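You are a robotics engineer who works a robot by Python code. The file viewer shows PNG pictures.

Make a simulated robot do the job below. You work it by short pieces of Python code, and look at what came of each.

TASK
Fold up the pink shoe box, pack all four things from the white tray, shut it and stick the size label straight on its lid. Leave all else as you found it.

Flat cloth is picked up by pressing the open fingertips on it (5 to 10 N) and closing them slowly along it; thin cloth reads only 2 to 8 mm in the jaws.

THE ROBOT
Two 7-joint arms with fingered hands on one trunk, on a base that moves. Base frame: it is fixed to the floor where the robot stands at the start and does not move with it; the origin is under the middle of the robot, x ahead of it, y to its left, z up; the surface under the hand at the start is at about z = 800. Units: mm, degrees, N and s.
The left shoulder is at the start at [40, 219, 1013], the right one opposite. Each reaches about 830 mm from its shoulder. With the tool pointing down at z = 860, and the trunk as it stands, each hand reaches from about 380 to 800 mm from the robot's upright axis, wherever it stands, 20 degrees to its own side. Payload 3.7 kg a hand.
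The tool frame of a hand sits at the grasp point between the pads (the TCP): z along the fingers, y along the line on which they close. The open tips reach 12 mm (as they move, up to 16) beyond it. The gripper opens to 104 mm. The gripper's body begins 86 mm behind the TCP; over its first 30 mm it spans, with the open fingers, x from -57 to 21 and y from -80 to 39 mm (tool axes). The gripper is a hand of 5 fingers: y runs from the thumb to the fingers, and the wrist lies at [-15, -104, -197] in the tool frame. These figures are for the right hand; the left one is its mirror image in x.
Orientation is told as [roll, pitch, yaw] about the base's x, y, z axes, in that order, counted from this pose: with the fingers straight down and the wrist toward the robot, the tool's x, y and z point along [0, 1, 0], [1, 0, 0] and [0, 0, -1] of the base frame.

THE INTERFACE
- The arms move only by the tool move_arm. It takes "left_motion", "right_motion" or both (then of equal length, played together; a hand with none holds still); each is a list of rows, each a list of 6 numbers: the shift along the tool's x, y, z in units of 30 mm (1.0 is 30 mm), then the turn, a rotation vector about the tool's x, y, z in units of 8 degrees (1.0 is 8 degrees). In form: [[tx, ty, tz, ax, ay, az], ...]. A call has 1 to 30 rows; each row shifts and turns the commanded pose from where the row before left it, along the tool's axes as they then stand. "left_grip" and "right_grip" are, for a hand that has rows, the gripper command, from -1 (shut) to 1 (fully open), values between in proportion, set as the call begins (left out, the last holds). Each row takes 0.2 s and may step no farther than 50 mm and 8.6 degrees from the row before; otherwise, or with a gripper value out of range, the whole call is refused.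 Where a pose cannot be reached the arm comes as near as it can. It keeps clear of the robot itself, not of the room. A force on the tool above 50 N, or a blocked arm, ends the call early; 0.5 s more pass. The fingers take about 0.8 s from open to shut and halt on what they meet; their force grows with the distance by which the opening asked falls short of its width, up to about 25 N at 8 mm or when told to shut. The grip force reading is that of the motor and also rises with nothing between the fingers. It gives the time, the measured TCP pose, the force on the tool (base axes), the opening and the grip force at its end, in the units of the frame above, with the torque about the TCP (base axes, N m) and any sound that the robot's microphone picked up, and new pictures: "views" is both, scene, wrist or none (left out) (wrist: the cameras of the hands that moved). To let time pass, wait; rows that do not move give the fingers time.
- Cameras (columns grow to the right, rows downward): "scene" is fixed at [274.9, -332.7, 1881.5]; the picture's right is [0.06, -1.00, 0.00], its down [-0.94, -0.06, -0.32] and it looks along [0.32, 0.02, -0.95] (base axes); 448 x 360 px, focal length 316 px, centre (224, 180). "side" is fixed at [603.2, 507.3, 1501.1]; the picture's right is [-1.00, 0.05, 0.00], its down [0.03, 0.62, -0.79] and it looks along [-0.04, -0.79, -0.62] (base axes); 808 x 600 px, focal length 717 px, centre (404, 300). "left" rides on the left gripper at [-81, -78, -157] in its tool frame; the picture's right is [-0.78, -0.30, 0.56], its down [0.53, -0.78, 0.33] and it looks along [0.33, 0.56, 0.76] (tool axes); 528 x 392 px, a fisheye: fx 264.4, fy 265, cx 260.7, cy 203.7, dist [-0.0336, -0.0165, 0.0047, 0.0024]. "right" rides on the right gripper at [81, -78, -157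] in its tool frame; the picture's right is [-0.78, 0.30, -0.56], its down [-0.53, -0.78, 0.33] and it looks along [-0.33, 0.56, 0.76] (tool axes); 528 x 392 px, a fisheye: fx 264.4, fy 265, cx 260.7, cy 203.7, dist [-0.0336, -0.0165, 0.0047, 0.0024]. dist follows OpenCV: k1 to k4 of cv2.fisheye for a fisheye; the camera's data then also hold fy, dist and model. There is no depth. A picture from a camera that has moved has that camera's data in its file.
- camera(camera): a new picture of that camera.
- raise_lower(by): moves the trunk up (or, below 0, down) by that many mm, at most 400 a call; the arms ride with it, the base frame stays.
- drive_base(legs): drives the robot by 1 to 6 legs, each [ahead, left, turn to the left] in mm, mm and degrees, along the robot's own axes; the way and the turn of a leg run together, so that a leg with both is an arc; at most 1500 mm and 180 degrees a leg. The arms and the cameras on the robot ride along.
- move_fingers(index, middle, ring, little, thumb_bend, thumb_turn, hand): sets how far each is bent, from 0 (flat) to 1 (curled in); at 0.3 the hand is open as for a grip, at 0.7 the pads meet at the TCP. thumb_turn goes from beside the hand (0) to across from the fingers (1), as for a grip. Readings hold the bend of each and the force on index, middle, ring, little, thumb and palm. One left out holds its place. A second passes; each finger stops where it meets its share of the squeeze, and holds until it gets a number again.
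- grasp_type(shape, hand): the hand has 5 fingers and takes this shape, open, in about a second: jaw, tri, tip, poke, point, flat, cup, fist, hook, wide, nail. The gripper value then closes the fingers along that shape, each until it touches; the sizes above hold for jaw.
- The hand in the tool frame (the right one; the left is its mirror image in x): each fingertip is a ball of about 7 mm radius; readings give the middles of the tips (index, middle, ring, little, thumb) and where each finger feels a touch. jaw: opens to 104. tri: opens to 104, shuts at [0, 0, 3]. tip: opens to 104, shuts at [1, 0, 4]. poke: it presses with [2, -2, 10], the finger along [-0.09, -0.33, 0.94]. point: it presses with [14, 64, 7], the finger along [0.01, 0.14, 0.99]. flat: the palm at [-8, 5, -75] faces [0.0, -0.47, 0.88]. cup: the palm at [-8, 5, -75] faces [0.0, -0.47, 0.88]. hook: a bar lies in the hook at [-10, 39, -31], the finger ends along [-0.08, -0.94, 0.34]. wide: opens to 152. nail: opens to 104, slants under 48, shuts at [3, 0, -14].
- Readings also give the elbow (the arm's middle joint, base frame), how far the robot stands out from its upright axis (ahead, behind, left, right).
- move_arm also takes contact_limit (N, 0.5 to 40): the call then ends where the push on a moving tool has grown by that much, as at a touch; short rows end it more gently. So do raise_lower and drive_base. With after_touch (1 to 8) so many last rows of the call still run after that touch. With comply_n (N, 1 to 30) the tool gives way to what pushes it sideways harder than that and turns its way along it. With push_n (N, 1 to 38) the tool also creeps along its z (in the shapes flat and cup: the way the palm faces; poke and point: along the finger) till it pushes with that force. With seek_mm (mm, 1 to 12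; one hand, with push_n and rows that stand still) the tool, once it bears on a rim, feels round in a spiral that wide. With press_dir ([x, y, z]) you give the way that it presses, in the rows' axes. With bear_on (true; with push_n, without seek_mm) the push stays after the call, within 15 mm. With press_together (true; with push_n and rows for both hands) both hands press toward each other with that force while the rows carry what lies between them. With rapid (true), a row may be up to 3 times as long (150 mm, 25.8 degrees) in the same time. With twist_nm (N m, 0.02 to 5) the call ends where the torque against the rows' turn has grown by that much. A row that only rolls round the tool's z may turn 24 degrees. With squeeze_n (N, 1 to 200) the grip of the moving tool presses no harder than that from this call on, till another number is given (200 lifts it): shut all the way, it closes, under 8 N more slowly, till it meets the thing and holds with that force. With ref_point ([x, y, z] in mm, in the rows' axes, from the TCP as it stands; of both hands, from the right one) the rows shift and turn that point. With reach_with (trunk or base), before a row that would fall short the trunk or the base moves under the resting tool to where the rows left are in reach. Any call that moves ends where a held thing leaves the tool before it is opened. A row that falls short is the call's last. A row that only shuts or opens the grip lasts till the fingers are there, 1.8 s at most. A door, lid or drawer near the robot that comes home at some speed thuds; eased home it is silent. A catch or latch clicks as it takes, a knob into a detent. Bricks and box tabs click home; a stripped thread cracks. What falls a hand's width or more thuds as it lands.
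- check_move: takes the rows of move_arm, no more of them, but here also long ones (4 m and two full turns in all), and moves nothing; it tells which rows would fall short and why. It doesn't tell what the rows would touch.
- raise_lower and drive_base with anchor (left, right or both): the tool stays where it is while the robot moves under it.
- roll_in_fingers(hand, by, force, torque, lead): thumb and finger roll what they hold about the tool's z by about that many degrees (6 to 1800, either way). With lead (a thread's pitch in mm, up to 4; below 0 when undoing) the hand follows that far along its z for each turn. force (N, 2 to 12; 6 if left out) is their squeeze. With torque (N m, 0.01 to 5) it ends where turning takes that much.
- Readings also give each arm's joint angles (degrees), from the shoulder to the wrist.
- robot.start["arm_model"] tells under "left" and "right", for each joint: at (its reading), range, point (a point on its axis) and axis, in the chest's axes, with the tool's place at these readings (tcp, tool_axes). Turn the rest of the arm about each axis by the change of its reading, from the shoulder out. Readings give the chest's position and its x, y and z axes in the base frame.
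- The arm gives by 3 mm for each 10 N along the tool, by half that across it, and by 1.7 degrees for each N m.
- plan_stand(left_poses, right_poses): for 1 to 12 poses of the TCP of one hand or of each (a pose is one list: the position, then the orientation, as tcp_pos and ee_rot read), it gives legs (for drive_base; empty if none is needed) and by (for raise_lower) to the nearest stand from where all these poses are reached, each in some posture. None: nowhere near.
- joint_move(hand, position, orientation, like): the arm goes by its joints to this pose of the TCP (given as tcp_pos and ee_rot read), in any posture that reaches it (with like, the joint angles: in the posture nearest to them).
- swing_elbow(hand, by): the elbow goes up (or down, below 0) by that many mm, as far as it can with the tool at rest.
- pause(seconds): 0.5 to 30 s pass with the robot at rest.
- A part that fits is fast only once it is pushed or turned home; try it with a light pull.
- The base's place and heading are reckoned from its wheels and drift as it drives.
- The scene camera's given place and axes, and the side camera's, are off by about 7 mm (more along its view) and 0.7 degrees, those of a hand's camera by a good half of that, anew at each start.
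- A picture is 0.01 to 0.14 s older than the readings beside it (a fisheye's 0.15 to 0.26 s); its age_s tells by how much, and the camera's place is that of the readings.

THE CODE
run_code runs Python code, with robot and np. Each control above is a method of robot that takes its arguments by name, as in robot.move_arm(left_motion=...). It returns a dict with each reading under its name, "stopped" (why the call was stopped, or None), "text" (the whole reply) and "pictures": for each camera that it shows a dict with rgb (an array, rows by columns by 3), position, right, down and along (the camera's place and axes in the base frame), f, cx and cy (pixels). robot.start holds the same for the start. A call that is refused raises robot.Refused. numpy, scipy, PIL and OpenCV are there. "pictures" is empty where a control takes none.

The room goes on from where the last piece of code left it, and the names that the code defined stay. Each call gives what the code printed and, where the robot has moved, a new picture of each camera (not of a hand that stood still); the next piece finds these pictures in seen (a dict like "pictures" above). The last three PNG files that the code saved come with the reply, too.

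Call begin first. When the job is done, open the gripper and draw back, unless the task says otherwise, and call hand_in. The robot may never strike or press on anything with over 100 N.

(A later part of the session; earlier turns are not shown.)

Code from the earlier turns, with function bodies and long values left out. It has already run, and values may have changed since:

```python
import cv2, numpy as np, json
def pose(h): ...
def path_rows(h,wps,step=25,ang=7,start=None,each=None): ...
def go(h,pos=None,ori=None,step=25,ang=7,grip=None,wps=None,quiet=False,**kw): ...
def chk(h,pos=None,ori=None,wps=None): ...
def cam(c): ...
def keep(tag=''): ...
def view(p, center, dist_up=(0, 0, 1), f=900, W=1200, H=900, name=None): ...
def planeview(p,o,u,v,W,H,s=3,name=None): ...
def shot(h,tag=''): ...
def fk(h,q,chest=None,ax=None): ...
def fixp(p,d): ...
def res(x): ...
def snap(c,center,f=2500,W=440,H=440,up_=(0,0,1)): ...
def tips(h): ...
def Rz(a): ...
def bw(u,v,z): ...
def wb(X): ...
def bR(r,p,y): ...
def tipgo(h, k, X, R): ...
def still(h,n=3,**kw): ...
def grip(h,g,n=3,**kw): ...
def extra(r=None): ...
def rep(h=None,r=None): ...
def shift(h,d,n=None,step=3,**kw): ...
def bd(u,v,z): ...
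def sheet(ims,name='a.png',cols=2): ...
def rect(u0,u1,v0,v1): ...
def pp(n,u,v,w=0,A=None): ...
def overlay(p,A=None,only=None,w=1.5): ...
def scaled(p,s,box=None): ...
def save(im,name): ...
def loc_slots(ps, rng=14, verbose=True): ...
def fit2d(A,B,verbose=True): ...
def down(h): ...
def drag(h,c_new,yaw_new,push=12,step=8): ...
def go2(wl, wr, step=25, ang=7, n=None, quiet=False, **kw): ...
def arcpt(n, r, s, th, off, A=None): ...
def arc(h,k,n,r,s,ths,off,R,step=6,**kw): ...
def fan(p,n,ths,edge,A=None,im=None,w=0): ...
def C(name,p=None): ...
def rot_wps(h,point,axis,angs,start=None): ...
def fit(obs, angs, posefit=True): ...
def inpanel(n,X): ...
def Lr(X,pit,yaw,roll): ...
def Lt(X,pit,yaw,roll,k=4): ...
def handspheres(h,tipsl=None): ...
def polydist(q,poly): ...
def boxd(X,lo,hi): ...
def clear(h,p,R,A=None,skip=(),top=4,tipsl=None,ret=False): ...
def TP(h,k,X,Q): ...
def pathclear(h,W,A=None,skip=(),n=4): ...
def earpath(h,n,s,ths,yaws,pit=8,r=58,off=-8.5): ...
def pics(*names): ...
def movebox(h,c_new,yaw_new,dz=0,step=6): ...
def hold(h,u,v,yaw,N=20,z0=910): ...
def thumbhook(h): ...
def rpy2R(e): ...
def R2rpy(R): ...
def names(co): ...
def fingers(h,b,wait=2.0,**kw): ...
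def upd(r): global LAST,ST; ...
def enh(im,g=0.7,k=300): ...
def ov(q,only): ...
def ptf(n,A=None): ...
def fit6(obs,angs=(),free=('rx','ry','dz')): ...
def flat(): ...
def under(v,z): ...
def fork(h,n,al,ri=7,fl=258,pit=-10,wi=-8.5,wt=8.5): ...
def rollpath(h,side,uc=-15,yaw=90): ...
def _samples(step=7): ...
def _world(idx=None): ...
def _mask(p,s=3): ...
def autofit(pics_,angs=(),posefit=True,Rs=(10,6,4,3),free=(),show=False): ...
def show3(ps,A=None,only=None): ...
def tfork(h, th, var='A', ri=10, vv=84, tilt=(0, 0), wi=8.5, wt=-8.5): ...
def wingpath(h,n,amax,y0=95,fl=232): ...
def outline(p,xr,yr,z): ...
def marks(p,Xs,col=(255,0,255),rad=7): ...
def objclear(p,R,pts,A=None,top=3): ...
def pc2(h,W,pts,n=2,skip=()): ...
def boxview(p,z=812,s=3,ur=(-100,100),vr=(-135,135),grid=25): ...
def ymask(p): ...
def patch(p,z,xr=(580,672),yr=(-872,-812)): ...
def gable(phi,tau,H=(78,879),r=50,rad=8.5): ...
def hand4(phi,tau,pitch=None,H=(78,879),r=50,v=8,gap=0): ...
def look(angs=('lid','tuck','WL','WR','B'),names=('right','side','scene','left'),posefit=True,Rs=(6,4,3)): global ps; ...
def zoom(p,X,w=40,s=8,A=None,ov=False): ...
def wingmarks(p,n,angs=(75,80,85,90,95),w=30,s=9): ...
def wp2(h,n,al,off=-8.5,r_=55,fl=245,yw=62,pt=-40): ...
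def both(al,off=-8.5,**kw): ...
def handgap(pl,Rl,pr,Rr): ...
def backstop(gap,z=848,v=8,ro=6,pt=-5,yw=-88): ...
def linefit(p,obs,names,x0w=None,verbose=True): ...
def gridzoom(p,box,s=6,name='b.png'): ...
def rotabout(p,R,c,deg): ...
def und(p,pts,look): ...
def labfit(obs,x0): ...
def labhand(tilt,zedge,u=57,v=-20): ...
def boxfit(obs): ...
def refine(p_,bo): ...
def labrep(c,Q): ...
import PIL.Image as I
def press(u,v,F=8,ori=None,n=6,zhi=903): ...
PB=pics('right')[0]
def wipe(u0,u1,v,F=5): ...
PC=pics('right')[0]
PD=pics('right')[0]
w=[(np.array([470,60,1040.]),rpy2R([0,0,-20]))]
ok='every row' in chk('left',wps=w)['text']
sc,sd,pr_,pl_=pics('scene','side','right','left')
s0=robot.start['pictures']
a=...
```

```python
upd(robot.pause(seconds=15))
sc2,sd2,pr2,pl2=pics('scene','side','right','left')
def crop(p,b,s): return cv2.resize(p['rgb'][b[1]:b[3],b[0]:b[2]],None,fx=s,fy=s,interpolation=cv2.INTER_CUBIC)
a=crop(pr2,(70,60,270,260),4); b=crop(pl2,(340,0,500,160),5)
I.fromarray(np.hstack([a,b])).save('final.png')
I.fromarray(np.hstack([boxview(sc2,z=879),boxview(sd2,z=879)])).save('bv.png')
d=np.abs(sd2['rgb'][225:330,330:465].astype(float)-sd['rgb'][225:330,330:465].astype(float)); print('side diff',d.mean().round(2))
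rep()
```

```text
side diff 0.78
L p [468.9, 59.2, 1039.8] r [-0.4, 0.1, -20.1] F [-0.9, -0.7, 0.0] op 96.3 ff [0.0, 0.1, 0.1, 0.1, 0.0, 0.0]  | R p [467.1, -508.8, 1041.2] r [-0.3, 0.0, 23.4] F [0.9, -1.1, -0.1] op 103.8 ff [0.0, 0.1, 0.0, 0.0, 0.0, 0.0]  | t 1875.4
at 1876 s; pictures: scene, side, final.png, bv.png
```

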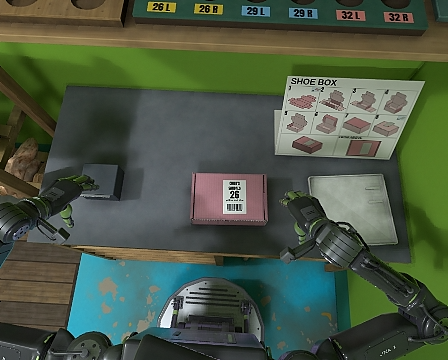

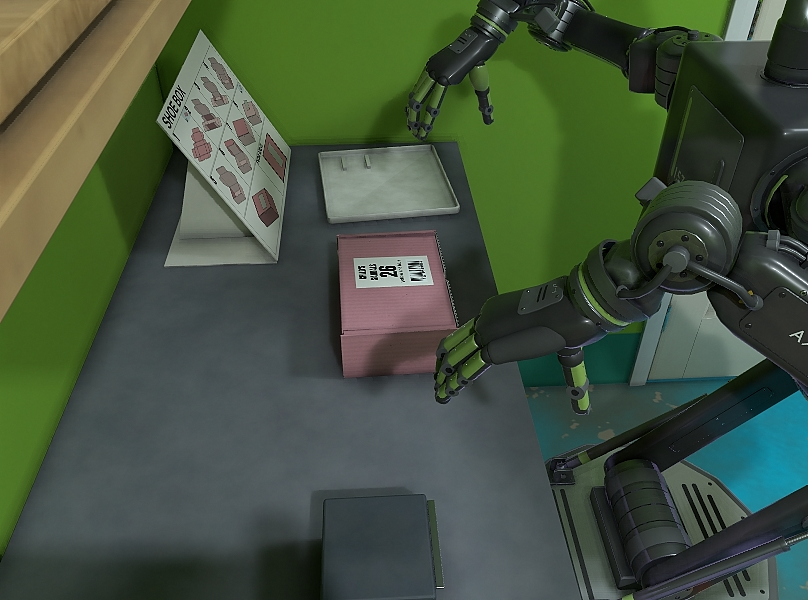

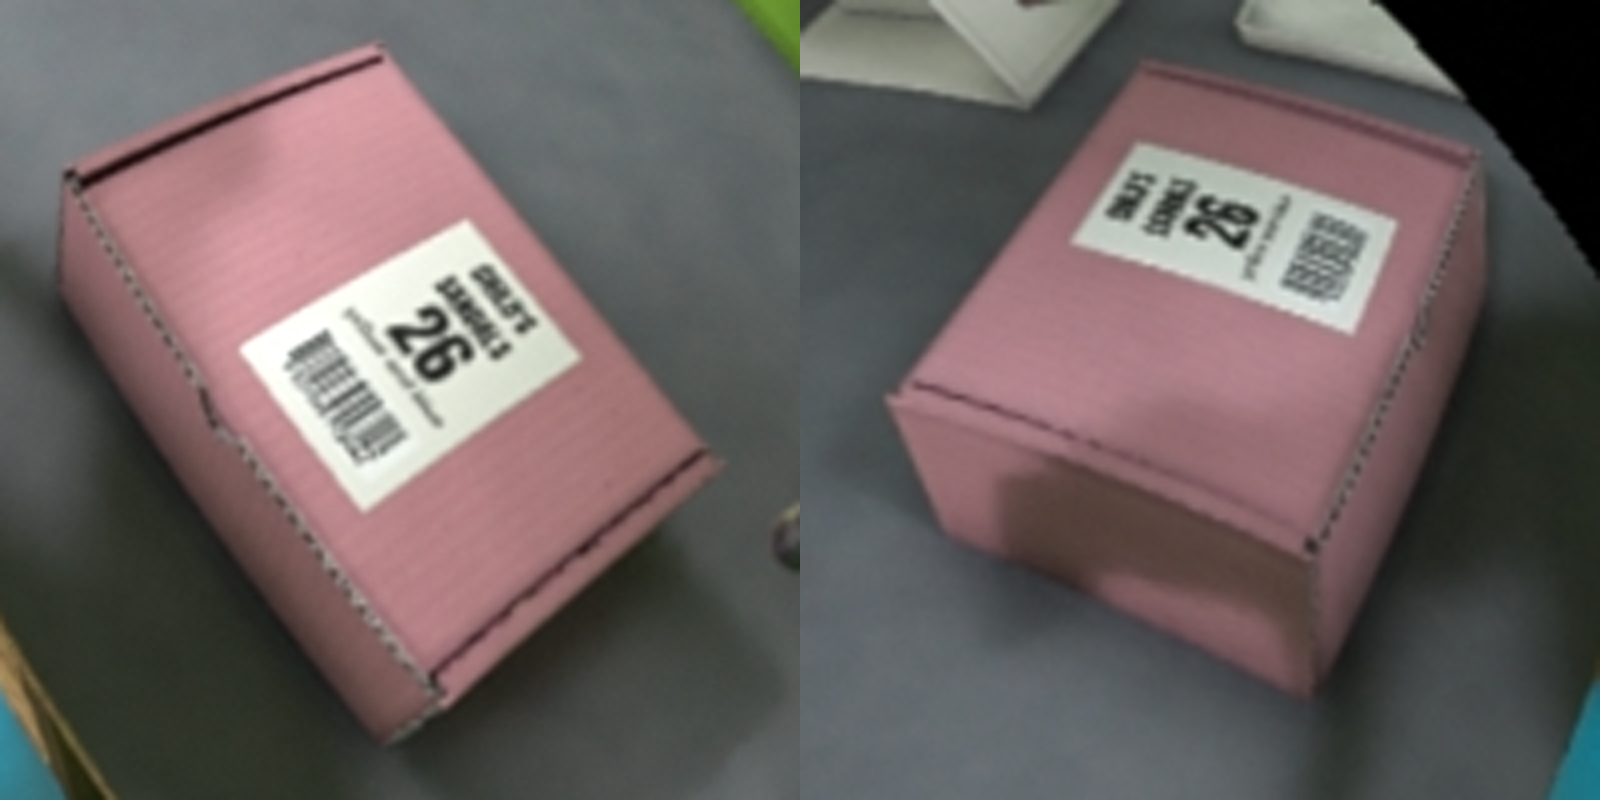

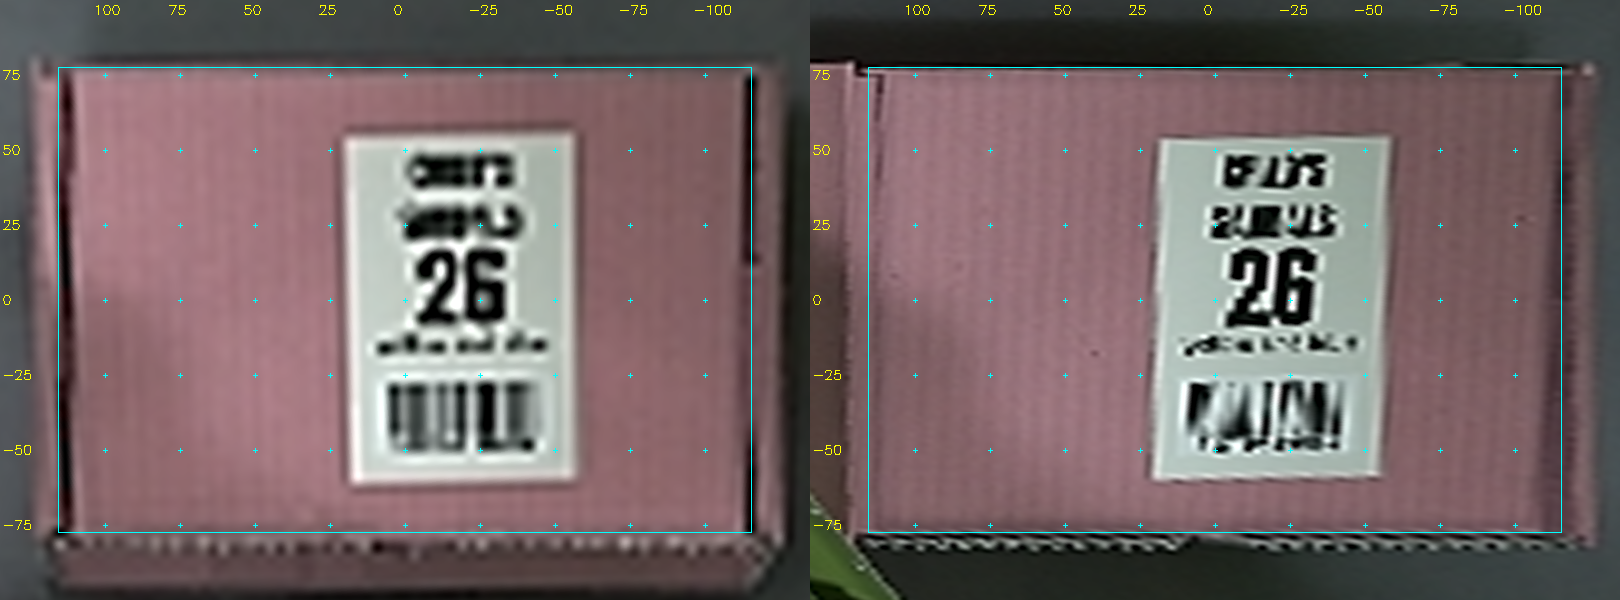

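Request:
hand_in()

```text
Handed in.
```

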